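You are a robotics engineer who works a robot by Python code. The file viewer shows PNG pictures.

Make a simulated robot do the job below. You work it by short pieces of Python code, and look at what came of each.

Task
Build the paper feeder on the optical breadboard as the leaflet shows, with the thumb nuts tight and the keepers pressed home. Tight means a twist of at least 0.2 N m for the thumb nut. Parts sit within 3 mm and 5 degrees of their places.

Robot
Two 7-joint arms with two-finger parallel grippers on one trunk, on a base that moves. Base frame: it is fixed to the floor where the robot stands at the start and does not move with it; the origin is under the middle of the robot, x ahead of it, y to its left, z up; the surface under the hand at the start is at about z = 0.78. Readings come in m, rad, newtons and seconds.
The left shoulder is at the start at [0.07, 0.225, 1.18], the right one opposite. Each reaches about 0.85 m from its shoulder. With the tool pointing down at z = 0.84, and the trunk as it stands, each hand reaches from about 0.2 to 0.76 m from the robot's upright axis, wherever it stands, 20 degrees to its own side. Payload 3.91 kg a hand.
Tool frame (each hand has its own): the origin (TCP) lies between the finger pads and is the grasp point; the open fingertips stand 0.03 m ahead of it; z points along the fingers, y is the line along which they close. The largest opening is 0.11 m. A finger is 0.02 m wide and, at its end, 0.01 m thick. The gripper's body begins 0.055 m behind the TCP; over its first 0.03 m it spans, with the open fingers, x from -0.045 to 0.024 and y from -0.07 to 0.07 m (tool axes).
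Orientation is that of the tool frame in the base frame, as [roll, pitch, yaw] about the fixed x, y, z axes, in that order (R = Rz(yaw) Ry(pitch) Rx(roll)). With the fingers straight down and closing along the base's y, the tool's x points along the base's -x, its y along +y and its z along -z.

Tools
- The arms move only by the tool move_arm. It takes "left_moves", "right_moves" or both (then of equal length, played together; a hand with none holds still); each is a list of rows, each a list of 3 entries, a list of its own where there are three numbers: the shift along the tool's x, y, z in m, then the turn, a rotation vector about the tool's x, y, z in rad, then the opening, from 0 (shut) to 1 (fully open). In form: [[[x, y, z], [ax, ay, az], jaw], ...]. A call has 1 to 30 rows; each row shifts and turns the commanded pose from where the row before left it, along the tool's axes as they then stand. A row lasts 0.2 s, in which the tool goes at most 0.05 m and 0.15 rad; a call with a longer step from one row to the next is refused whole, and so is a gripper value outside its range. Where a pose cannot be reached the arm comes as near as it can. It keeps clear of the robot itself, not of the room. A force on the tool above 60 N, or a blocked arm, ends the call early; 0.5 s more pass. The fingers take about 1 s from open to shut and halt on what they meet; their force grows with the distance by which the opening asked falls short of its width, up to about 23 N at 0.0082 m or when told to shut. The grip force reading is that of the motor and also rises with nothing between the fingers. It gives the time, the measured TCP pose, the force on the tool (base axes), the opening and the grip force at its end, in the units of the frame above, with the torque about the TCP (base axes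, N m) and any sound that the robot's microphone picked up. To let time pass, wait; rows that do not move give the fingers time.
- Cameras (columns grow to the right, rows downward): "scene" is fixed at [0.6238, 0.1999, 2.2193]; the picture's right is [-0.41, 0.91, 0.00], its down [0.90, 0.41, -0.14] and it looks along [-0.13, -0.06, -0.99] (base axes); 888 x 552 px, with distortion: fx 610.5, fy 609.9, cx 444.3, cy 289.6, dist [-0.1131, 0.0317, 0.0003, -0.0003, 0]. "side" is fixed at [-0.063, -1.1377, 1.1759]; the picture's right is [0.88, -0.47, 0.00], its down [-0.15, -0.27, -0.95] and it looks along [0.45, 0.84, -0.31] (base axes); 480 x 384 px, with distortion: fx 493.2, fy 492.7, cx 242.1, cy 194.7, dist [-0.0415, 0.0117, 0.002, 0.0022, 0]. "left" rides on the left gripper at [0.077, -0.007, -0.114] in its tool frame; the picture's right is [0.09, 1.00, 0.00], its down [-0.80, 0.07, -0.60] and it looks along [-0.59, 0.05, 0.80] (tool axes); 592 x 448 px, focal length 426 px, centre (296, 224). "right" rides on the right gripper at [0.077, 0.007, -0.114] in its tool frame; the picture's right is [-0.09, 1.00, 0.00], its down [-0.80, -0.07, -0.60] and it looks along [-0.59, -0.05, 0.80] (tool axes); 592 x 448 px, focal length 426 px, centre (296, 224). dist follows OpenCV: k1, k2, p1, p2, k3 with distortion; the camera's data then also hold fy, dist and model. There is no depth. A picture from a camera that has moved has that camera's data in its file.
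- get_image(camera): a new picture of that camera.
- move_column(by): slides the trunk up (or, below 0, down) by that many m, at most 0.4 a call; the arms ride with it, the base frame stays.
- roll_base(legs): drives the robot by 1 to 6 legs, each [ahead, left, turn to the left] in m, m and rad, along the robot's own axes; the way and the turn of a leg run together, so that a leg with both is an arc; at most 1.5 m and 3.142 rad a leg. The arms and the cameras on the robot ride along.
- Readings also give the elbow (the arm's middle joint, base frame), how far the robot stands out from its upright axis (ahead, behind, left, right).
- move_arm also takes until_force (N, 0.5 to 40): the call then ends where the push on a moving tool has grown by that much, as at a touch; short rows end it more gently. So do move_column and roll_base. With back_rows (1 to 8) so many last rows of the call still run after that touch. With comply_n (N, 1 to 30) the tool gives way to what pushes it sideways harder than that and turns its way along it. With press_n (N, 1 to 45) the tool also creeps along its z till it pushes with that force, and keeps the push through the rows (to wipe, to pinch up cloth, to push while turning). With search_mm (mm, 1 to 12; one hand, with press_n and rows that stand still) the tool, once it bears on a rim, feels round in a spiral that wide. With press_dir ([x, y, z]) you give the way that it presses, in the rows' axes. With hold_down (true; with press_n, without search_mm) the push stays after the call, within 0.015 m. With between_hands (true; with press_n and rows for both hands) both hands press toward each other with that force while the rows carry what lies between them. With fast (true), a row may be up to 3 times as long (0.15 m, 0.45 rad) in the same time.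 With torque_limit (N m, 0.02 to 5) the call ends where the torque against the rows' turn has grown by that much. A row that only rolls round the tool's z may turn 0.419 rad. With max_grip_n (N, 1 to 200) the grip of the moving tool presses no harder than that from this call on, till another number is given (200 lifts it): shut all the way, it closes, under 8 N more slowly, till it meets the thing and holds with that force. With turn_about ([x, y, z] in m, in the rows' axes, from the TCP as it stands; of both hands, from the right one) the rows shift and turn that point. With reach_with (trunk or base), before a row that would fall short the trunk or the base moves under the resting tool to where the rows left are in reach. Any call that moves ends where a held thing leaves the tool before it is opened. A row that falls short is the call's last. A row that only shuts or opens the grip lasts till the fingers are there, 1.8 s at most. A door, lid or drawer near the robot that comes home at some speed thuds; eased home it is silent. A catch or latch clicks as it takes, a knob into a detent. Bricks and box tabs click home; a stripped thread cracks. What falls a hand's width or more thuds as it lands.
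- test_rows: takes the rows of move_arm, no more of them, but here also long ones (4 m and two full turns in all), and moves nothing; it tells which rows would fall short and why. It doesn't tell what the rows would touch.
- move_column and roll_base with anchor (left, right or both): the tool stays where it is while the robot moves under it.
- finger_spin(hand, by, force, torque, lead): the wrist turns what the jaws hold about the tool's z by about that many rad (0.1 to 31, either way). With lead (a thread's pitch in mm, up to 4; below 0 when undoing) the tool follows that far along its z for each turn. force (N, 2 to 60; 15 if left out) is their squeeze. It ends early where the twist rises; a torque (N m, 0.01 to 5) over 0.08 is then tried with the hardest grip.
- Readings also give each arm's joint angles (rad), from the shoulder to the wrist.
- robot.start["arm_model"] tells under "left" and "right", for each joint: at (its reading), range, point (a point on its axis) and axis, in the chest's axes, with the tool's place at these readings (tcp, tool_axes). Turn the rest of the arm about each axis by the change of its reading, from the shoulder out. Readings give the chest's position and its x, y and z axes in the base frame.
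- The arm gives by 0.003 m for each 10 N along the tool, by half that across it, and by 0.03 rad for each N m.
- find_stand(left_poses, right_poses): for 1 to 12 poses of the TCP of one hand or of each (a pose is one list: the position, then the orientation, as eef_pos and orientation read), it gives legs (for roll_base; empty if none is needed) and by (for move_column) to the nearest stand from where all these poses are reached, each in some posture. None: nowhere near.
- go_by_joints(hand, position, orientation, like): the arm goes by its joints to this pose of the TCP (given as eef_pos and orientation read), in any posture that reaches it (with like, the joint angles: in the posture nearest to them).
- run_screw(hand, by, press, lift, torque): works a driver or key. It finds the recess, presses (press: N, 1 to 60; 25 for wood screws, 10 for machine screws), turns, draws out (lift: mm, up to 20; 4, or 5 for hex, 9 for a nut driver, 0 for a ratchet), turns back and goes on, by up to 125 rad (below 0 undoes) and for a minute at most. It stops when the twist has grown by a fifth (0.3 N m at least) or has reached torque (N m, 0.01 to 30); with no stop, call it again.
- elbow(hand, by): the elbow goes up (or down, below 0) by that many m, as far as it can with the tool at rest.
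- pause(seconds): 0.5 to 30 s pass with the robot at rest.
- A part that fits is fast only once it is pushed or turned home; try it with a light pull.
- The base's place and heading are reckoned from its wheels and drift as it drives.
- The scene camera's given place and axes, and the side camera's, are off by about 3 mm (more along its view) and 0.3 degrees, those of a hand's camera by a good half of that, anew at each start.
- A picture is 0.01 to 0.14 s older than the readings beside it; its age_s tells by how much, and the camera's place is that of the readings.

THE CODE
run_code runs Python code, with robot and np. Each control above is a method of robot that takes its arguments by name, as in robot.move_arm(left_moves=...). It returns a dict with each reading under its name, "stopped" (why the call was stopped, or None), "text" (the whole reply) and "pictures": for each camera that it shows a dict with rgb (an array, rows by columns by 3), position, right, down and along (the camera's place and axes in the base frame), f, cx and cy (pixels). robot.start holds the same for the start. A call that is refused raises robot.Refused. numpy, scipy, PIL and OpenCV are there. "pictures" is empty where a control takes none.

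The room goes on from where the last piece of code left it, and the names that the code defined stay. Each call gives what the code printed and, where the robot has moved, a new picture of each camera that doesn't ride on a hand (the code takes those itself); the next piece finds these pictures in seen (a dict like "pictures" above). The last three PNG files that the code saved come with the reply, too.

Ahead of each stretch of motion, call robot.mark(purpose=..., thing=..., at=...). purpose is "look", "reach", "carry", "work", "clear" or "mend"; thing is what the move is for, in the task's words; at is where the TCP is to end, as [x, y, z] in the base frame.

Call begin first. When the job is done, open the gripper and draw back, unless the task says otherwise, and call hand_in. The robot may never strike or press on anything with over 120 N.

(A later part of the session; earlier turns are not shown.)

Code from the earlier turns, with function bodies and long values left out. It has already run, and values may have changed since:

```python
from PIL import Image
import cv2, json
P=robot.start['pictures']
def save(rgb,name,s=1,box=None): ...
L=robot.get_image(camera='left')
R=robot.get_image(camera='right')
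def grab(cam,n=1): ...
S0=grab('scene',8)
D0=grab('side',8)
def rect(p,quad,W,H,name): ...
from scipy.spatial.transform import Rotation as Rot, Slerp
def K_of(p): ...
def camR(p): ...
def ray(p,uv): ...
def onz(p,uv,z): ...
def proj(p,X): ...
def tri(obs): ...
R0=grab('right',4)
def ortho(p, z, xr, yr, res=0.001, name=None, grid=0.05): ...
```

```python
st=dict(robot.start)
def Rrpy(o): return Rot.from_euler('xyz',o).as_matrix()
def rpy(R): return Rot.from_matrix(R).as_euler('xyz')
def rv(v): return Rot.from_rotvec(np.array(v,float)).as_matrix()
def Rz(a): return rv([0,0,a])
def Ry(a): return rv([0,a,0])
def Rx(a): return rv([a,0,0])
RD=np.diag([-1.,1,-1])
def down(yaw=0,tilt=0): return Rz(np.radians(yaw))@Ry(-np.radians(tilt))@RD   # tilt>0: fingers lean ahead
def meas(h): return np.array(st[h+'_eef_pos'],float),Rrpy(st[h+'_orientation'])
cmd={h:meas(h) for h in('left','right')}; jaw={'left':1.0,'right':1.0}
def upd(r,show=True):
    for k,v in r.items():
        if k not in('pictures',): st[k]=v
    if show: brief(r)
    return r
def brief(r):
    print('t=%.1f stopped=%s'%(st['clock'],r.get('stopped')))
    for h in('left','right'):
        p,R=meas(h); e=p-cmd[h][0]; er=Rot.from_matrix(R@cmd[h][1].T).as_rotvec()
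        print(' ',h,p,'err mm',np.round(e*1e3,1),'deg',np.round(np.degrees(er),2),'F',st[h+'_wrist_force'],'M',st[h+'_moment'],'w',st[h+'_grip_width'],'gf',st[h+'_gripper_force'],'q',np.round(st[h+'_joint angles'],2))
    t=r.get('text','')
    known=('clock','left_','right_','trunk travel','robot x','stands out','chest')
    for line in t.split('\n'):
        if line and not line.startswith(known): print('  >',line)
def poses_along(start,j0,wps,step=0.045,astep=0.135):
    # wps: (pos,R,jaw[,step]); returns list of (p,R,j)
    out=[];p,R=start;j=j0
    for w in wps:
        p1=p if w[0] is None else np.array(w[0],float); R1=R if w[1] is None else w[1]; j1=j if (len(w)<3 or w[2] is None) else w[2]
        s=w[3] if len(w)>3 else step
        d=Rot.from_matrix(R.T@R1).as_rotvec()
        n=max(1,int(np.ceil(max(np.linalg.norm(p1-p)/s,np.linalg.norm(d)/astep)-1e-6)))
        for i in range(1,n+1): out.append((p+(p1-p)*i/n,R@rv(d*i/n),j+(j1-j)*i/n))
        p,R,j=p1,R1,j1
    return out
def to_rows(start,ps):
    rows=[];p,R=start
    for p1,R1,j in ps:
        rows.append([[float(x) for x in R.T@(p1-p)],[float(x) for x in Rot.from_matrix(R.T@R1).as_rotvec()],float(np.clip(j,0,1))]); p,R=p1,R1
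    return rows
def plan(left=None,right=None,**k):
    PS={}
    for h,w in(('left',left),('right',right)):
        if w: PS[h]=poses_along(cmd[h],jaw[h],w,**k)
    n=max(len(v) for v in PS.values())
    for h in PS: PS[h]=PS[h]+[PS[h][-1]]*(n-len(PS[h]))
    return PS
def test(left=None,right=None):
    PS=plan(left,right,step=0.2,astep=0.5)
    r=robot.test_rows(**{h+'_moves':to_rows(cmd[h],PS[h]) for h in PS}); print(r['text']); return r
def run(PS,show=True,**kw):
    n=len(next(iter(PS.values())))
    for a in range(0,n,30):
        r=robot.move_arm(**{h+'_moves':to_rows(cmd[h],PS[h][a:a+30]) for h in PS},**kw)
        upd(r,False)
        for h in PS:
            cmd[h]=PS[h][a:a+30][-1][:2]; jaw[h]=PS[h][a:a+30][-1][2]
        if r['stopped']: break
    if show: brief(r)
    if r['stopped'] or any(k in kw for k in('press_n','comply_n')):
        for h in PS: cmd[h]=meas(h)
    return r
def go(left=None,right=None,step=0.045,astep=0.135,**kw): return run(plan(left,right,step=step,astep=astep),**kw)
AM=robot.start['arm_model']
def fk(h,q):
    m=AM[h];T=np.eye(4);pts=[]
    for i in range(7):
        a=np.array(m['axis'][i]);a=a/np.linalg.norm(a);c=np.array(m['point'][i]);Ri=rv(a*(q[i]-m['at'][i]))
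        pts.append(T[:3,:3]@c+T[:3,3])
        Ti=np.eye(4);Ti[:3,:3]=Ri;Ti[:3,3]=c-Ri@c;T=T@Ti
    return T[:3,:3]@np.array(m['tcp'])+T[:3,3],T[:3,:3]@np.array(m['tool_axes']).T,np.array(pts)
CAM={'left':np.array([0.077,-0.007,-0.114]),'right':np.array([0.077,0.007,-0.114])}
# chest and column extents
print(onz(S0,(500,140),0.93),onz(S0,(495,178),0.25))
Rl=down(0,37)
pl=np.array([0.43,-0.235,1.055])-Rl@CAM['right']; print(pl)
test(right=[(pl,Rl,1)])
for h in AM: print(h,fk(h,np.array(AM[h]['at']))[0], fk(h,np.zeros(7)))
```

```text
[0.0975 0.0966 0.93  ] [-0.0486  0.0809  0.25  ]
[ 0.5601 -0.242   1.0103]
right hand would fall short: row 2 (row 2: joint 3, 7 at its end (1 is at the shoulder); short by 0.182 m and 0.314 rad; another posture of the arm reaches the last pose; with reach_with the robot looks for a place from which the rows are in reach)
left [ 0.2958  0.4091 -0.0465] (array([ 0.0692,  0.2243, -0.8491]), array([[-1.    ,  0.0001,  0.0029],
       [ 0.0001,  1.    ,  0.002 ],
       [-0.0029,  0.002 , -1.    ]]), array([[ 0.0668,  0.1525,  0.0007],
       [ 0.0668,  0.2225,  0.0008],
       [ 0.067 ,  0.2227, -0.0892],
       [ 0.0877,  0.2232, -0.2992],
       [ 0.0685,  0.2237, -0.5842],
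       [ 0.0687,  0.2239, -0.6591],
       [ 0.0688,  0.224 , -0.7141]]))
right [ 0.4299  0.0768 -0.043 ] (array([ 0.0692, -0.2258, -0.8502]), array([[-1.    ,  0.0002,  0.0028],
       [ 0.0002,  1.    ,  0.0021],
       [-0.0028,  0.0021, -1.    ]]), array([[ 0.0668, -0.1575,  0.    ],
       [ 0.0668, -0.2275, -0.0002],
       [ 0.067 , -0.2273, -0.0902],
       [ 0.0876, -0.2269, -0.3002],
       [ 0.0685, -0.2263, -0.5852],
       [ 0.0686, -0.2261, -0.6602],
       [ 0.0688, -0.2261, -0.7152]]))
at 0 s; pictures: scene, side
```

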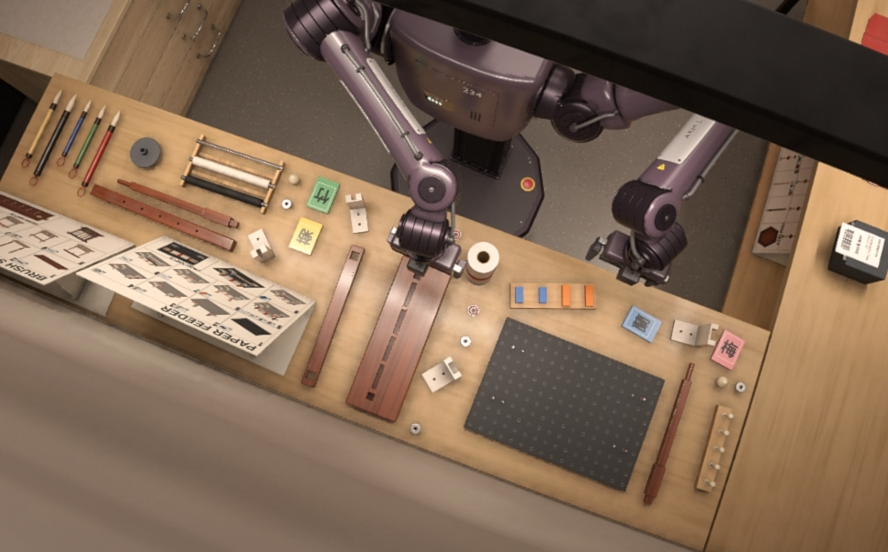

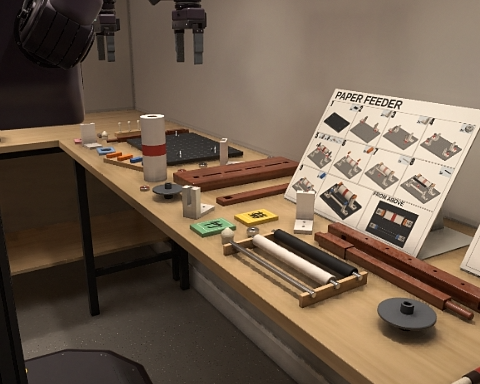

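```python
LIM=np.array(AM['left']['range'])
def fkJ(h,q):
    m=AM[h];Rr=np.eye(3);t=np.zeros(3);pts=[];ax=[]
    for i in range(7):
        a=AX[h][i];c=PT[h][i];th=q[i]-m['at'][i]
        Kk=KK[h][i];Ri=np.eye(3)+np.sin(th)*Kk+(1-np.cos(th))*Kk@Kk
        pts.append(Rr@c+t);ax.append(Rr@a)
        t=t+Rr@(c-Ri@c);Rr=Rr@Ri
    p=Rr@np.array(m['tcp'])+t;pts=np.array(pts);ax=np.array(ax)
    return p,Rr@TA[h],np.vstack([np.cross(ax,p-pts).T,ax.T]),pts
AX={h:[np.array(a)/np.linalg.norm(a) for a in AM[h]['axis']] for h in AM};PT={h:np.array(AM[h]['point']) for h in AM}
KK={h:[np.array([[0,-a[2],a[1]],[a[2],0,-a[0]],[-a[1],a[0],0]]) for a in AX[h]] for h in AM}
TA={h:np.array(AM[h]['tool_axes']).T for h in AM}
def logR(R): return Rot.from_matrix(R).as_rotvec()
MID=LIM.mean(1);HALF=(LIM[:,1]-LIM[:,0])/2
def ik(h,p,R,q0,chest=None,it=80,null=0.1):
    c=np.array(st['chest position']) if chest is None else np.array(chest,float)
    pt=np.array(p)-c;q=np.array(q0,float).copy()
    for i in range(it):
        pp,RR,J,pts=fkJ(h,q);e=np.r_[pt-pp,0.3*logR(R@RR.T)];J=J.copy();J[3:]*=0.3
        Ji=J.T@np.linalg.inv(J@J.T+1e-4*np.eye(6))
        u=(q-MID)/HALF;g=-u**5/HALF*3
        dq=Ji@e+(null*(np.eye(7)-Ji@J)@g if i<it-10 else 0)
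        n=np.abs(dq).max()
        if n>0.3:dq*=0.3/n
        q=np.clip(q+dq,LIM[:,0],LIM[:,1])
    pp,RR,J,pts=fkJ(h,q)
    return q,np.linalg.norm(np.r_[pt-pp,0.3*logR(R@RR.T)]),np.minimum(q-LIM[:,0],LIM[:,1]-q).min(),pts+c
rng=np.random.default_rng(0)
def iks(h,p,R,chest=None,n=14,pr=True):
    res=[]
    for i in range(n):
        q,e,m,pts=ik(h,p,R,MID+HALF*rng.uniform(-.8,.8,7),chest,it=120)
        if e<0.002 and not any(np.abs(q-r[0]).max()<0.5 for r in res): res.append((q,m,pts[3]))
    res.sort(key=lambda r:-r[1])
    if pr:
        for q,m,el in res[:4]: print('   q',np.round(q,2),'margin %.2f'%m,'elbow',np.round(el,2))
    return res
for nm,p,R in[('look',pl,Rl),('D',[0.52,-0.33,0.84],down(0)),('C',[0.36,-0.15,0.84],down(0)),('high',[0.45,-0.2,1.0],down(0)),('cross',[0.5,0.1,0.85],down(0))]:
    print(nm);iks('right',p,R)
print('left');iks('left',[0.5,0.3,0.85],down(0));iks('left',[0.3,0.5,0.85],down(0));
```

```text
look
   q [-0.78  2.27  0.76  2.02 -0.89 -0.2   2.6 ] margin 0.30 elbow [ 0.22 -0.45  1.31]
   q [ 1.86  1.04 -1.75  1.98 -1.18 -0.35  2.45] margin 0.28 elbow [ 0.23 -0.47  1.22]
   q [ 0.36  0.06 -0.03  2.06  0.25 -1.78 -0.2 ] margin 0.23 elbow [ 0.19 -0.24  0.91]
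D
   q [ 1.7   0.88 -2.03  1.46 -1.23  0.12  2.16] margin 0.24 elbow [ 0.27 -0.44  1.2 ]
   q [ 1.83 -0.34  2.23  1.51  1.01  0.28 -2.74] margin 0.06 elbow [ 0.35 -0.14  1.24]
   q [ 0.34  0.14  0.12  1.62  0.22 -1.98 -0.37] margin 0.02 elbow [ 0.19 -0.27  0.91]
   q [-1.13  2.44  0.57  1.54 -0.88  0.35  2.36] margin 0.02 elbow [ 0.29 -0.41  1.26]
C
   q [ 1.71  0.73 -2.02  2.14 -1.22 -0.09  2.94] margin 0.06 elbow [ 0.3  -0.41  1.2 ]
high
   q [ 2.28  0.72 -2.19  1.95 -1.28  0.44  2.7 ] margin 0.19 elbow [ 0.26 -0.41  1.32]
   q [-0.76  2.48  0.81  1.96 -1.15  0.49  2.74] margin 0.08 elbow [ 0.25 -0.4   1.35]
cross
   q [ 1.61 -0.22 -1.91  0.99 -1.3   0.22  2.8 ] margin 0.17 elbow [ 0.36 -0.14  1.18]
   q [ 0.57 -0.32 -0.71  1.23  0.49 -1.9   0.29] margin 0.08 elbow [ 0.24 -0.12  0.95]
left
   q [ 1.74  0.89 -2.04  1.6  -1.23  0.1   2.28] margin 0.23 elbow [0.27 0.45 1.21]
   q [-1.09  2.43  0.6   1.67 -0.9   0.3   2.45] margin 0.06 elbow [0.29 0.41 1.27]
   q [ 1.96 -0.39  2.38  1.67  0.9   0.3  -2.8 ] margin 0.01 elbow [0.34 0.12 1.28]
   q [ 0.19  1.95 -0.76  1.98 -0.93  0.14  1.84] margin 0.53 elbow [0.07 0.51 1.28]
   q [2.11 0.19 2.2  2.   0.71 0.22 2.6 ] margin 0.36 elbow [0.33 0.3  1.32]
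at 0 s; pictures: none, as the robot has not moved
```

```python
TL=np.array([0.7377,-0.1448,1.0479]);eu=np.array([0.034,-0.999,0]);ev=np.array([-0.49,-0.02,-0.871]);nl=np.cross(ev,eu);nl*=np.sign(nl[2]);print(nl)
def lookpose(u,v,d):
    c=TL+u*eu+v*ev+d*nl
    R=Rz(0.03)@Ry(-np.radians(85))@Rz(np.pi)@RD
    return c-R@CAM['right'],R
p1,R1=lookpose(0.085,0.135,0.24);print(p1,R1)
res=iks('right',p1,R1)
q0=np.array(st['right_joint angles'])
q1,e,m,_=ik('right',p1,R1,[1.86,1.04,-1.75,1.98,-1.18,-0.35,-0.7]);print(q1,e,m)
c=np.array(st['chest position'])
for s in np.linspace(0,1,9):
    p,R,J,pts=fkJ('right',q0+(q1-q0)*s); print(np.round(p+c,3),np.round(R[:,2],2),np.round(R[:,0],2),'wrist',np.round(pts[5]+c,2),'el',np.round(pts[3]+c,2))
test(right=[([0.5,-0.08,1.08],down(-90,0),1),(p1,R1,1)])
test(right=[([0.5,-0.08,1.08],down(90,0),1),(p1,R1,1)])
```

```text
[-0.8701 -0.0296  0.4902]
[ 0.5722 -0.2293  0.9613] [[ 0.0871  0.03    0.9957]
 [ 0.0026 -0.9996  0.0299]
 [ 0.9962 -0.     -0.0872]]
   q [ 0.76  1.12 -1.47  2.04  0.83 -0.65 -2.24] margin 0.48 elbow [ 0.17 -0.49  1.07]
   q [-0.15 -0.26  0.2   2.07 -0.27 -0.44  3.  ] margin 0.00 elbow [ 0.05 -0.15  0.89]
[ 0.8392  1.1254 -1.5645  2.0356  0.8531 -0.6636 -2.2151] 2.797429943272439e-16 0.4776204727764588
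[0.433 0.079 1.137] [ 0.01  0.   -1.  ] [-1.    0.   -0.01] wrist [0.43 0.08 1.33] el [ 0.23 -0.17  1.43]
[0.441 0.117 1.094] [-0.06  0.29 -0.96] [-1.   -0.05  0.05] wrist [0.45 0.06 1.28] el [ 0.28 -0.22  1.39]
[0.446 0.152 1.076] [-0.11  0.59 -0.8 ] [-0.99 -0.01  0.12] wrist [0.47 0.04 1.23] el [ 0.32 -0.26  1.34]
[0.462 0.17  1.079] [-0.06  0.84 -0.54] [-0.96  0.1   0.26] wrist [0.47 0.01 1.18] el [ 0.34 -0.31  1.28]
[0.497 0.156 1.088] [ 0.12  0.96 -0.25] [-0.86  0.23  0.45] wrist [ 0.47 -0.03  1.14] el [ 0.34 -0.35  1.22]
[0.543 0.102 1.086] [ 0.4   0.92 -0.02] [-0.67  0.31  0.68] wrist [ 0.47 -0.07  1.09] el [ 0.32 -0.39  1.16]
[0.583 0.011 1.062] [0.7  0.71 0.08] [-0.4   0.3   0.87] wrist [ 0.45 -0.12  1.05] el [ 0.28 -0.43  1.11]
[ 0.597 -0.104  1.016] [0.92 0.4  0.04] [-0.12  0.19  0.97] wrist [ 0.42 -0.18  1.01] el [ 0.23 -0.46  1.09]
[ 0.572 -0.229  0.961] [ 1.    0.03 -0.09] [0.09 0.   1.  ] wrist [ 0.38 -0.24  0.98] el [ 0.18 -0.49  1.08]
every row is in reach
right hand would fall short: row 2, 3, 4, 5, 6, 7, 8, 9 (row 2: joint 3, 7 at its end (1 is at the shoulder); short by 0.041 m and 0.349 rad; another posture of the arm reaches the last pose; with reach_with the robot looks for a place from which the rows are in reach)
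at 0 s; pictures: scene, side
```

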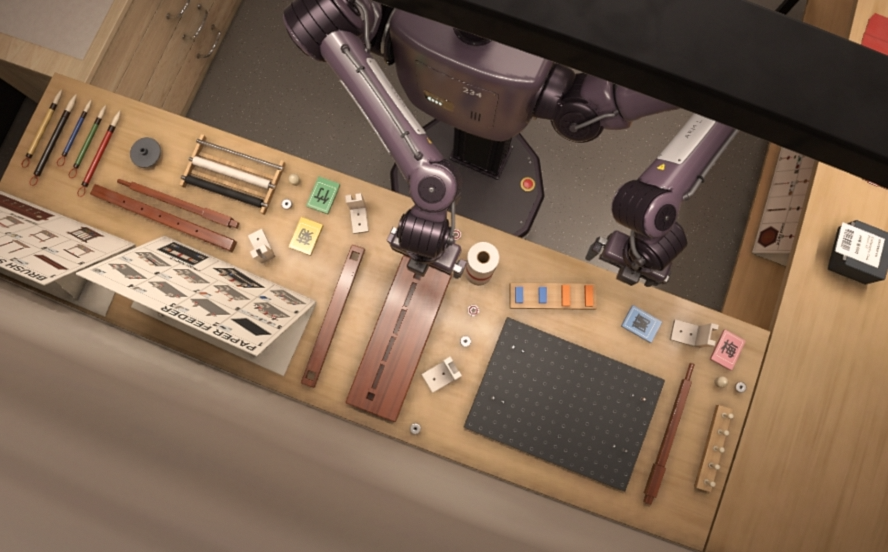

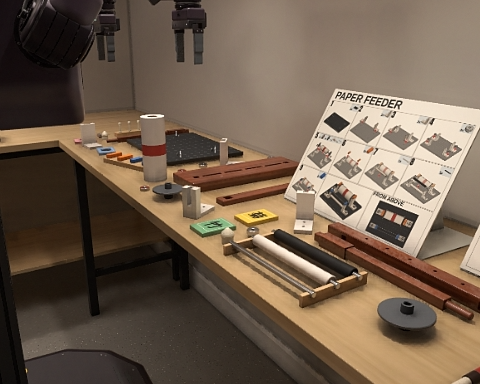

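```python
robot.mark(purpose='look',thing='leaflet',at=[float(x) for x in p1])
Rm=Rot.from_matrix(down(-90,0)).as_matrix()
Rmid=Rm@rv(logR(Rm.T@R1)*0.15)
r=go(right=[([0.49,-0.08,1.08],Rmid,1),(p1,R1,1)])
K1=grab('right',4); save(K1['rgb'],'k1.png',3,(0,0,592,280))
```

```text
t=6.5 stopped=None
  left [0.3025 0.4134 1.1303] err mm [ 0.3 -0.7  1.5] deg [0. 0. 0.] F [0.2, -0.6, 0.0] M [-0.01, 0.01, 0.04] w 0.1102 gf 0.0 q [ 0.42  2.35 -0.12  2.15 -1.46  0.8   1.97]
  right [ 0.5729 -0.2314  0.9623] err mm [ 0.7 -2.1  1. ] deg [-0.01 -0.2   0.02] F [0.4, -0.2, -0.3] M [-0.02, -0.02, -0.01] w 0.1099 gf 0.1 q [ 1.35  1.08 -2.17  2.02  1.01 -0.75 -2.08]
  > right joints allow a turn about the tool's z of: [5.236, -1.047]
at 6 s; pictures: scene, side, k1.png
```

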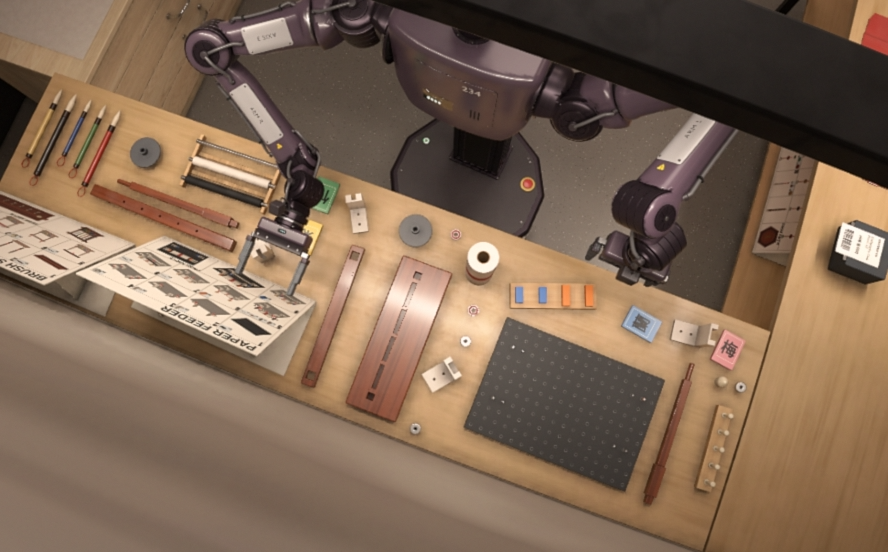

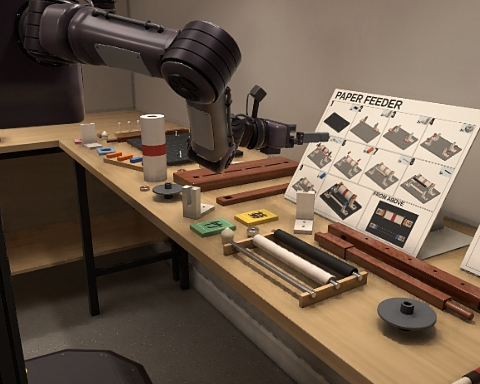

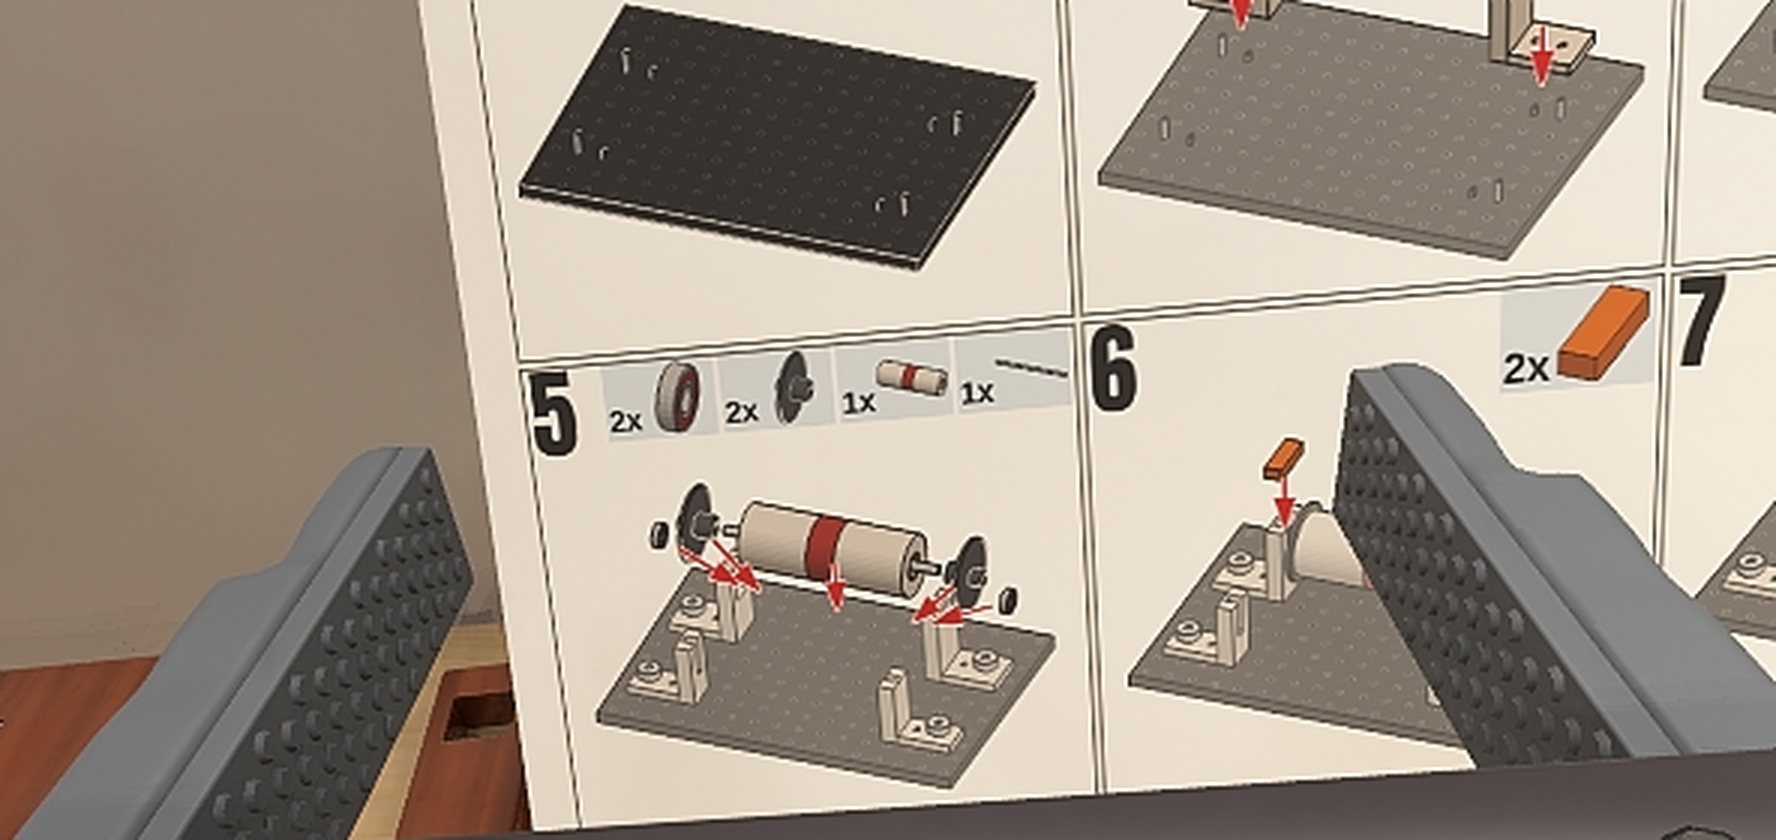

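```python
K1=grab('right',10)
save(K1['rgb'],'k1a.png',9,(190,110,365,270))
save(K1['rgb'],'k1b.png',4.5,(165,0,560,100))
S1=grab('scene',8);D1=grab('side',8)
def leafrect(p,name,res=0.0003,ur=(0,0.42),vr=(0,0.305)):
    U,V=np.meshgrid(np.arange(ur[0],ur[1],res),np.arange(vr[0],vr[1],res))
    X=TL+U.reshape(-1,1)*eu+V.reshape(-1,1)*ev
    uv=proj(p,X).reshape(U.shape+(2,)).astype(np.float32)
    o=cv2.remap(p['rgb'].astype(np.float32),uv[...,0],uv[...,1],cv2.INTER_CUBIC)
    Image.fromarray(np.clip(o,0,255).astype(np.uint8)).save(name)
leafrect(D0,'ls.png')
# homography on step-1 drawing
c=np.float32([[520,186],[919,259],[1036,83],[626,5]])
H=cv2.getPerspectiveTransform(c,np.float32([[0,0],[400,0],[400,275],[0,275]]))
print(cv2.perspectiveTransform(np.float32([[[603,158],[626,72],[653,77],[577,153],[880,210],[905,214],[932,130],[957,134]]]),H))
```

```text
[[[ 59.1567  60.873 ]
  [ 34.3283 185.2067]
  [ 60.5707 185.3028]
  [ 33.4296  61.1557]
  [335.6703  59.6206]
  [360.4981  60.4868]
  [335.5242 184.4788]
  [360.0037 185.4323]]]
at 6 s; pictures: k1a.png, k1b.png, ls.png
```

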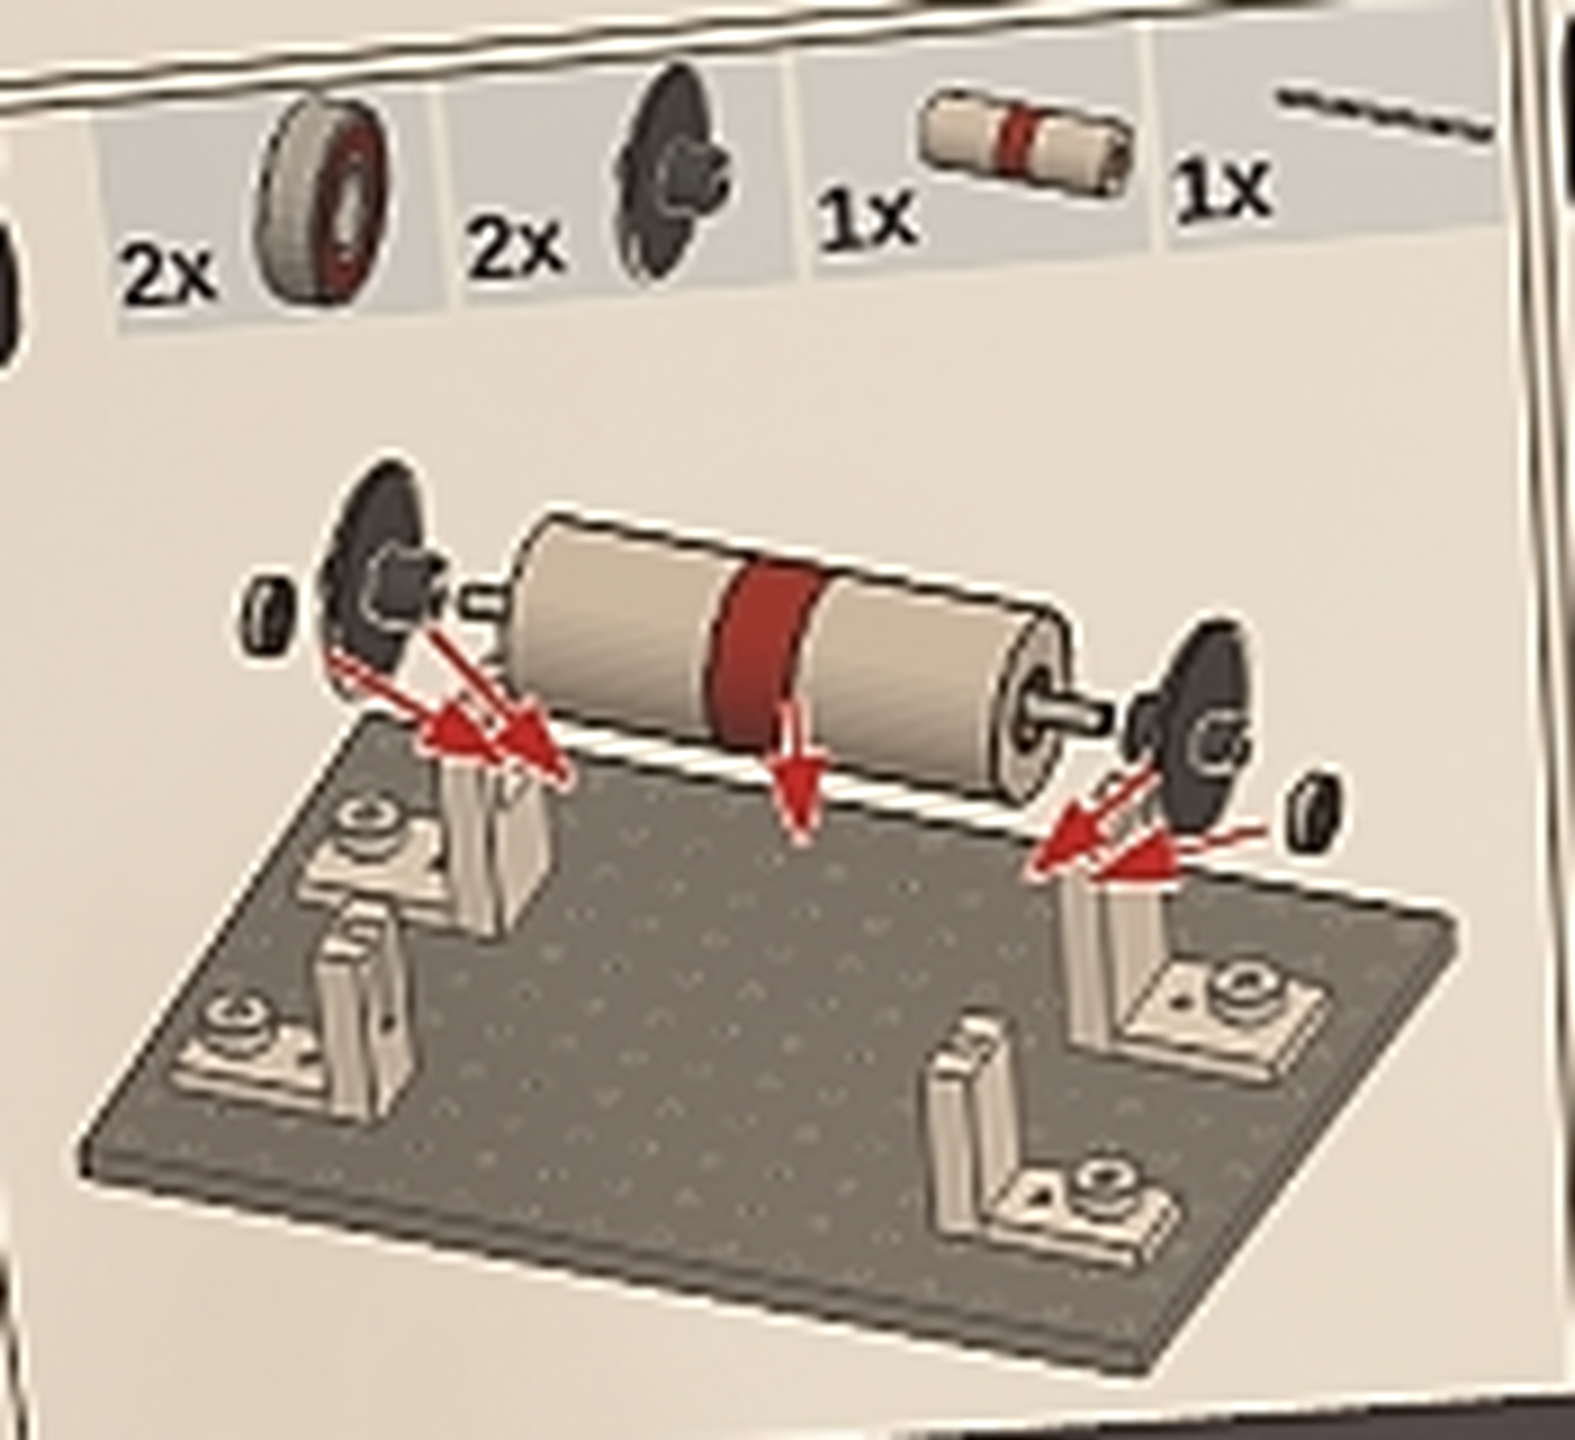

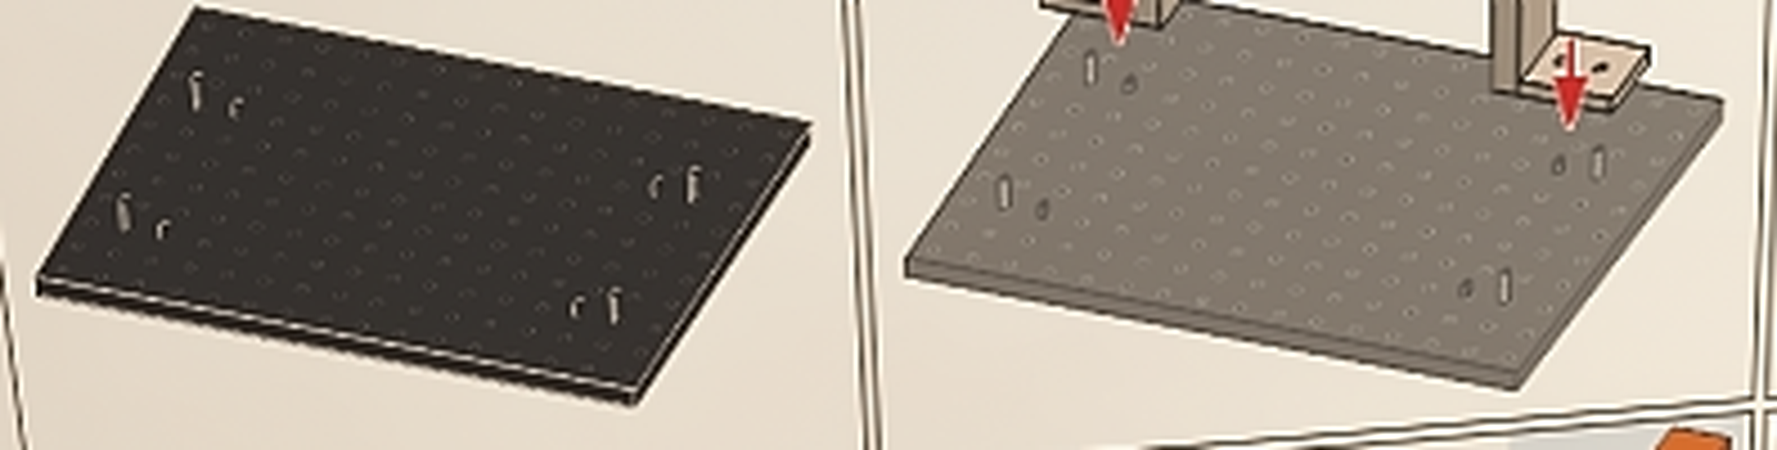

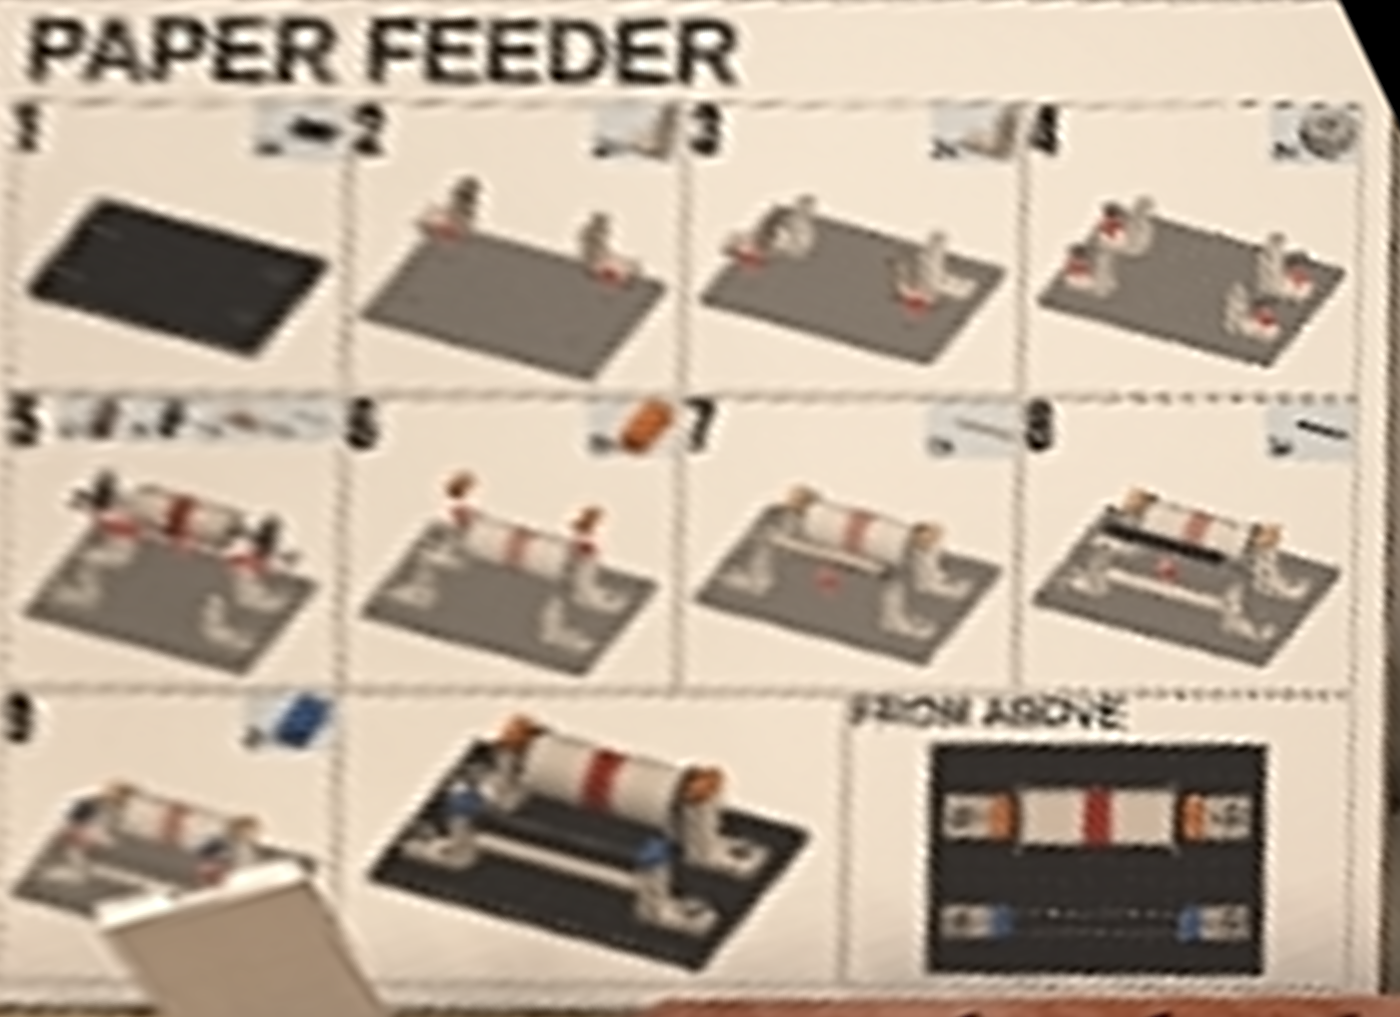

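```python
from PIL import ImageDraw
def crop(p,c,half,s,pts=None,lines=None,gain=1.0,ticks=True):
    hx,hy=(half,half) if np.isscalar(half) else half
    x0=int(round(c[0]-hx));y0=int(round(c[1]-hy));W=2*hx;H=2*hy
    M=np.array([[s,0,-(x0-0.5)*s-0.5],[0,s,-(y0-0.5)*s-0.5]],float)
    o=cv2.warpAffine(p['rgb'].astype(np.float32),M,(int(W*s),int(H*s)),flags=cv2.INTER_CUBIC)
    o=np.clip(255*(np.clip(o,0,255)/255)**(1/gain),0,255).astype(np.uint8).copy()
    T=lambda uv:(np.array(uv,float)-[x0-0.5,y0-0.5])*s-0.5
    I=lambda uv:tuple(int(round(v*16)) for v in T(uv))
    if ticks:
        stp=10 if s>=4.5 else 20
        for x in range(x0,x0+W):
            if x%stp==0: X=int(T((x,0))[0]);cv2.line(o,(X,0),(X,8),(0,255,255),1);cv2.putText(o,str(x),(X-12,20),0,0.38,(0,255,255),1)
        for y in range(y0,y0+H):
            if y%stp==0: Y=int(T((0,y))[1]);cv2.line(o,(0,Y),(8,Y),(0,255,255),1);cv2.putText(o,str(y),(10,Y+4),0,0.38,(0,255,255),1)
    if lines is not None:
        for ln in lines:
            col=(0,255,0)
            if isinstance(ln,tuple): ln,col=ln
            uv=proj(p,ln)
            for a,b in zip(uv[:-1],uv[1:]):
                if np.abs(a).max()<3000 and np.abs(b).max()<3000: cv2.line(o,I(a),I(b),col,1,cv2.LINE_AA,4)
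    if pts is not None:
        for X in pts:
            uv=proj(p,X) if len(X)==3 else X
            cv2.drawMarker(o,tuple(int(round(v)) for v in T(uv)),(255,0,255),cv2.MARKER_CROSS,9,1)
    return o
def show(name,*ims,cols=None):
    cols=cols or len(ims);rows=[]
    for i in range(0,len(ims),cols):
        r=ims[i:i+cols];H=max(a.shape[0] for a in r)
        rows.append(np.hstack([np.pad(a,((0,H-a.shape[0]),(0,4),(0,0))) for a in r]))
    W=max(a.shape[1] for a in rows)
    Image.fromarray(np.vstack([np.pad(a,((0,4),(0,W-a.shape[1]),(0,0))) for a in rows])).save(name)
show('a.png',crop(S0,(695,335),30,12),crop(S0,(442,374),30,12),crop(S0,(357,213),30,12),crop(S0,(261,246),30,12),cols=2)
show('b.png',crop(R0,(408,162),50,9),crop(D0,(195,202),30,14),crop(D0,(305,212),30,14),crop(D0,(91,135),25,14),cols=2)
```

```text
at 6 s; pictures: a.png, b.png
```

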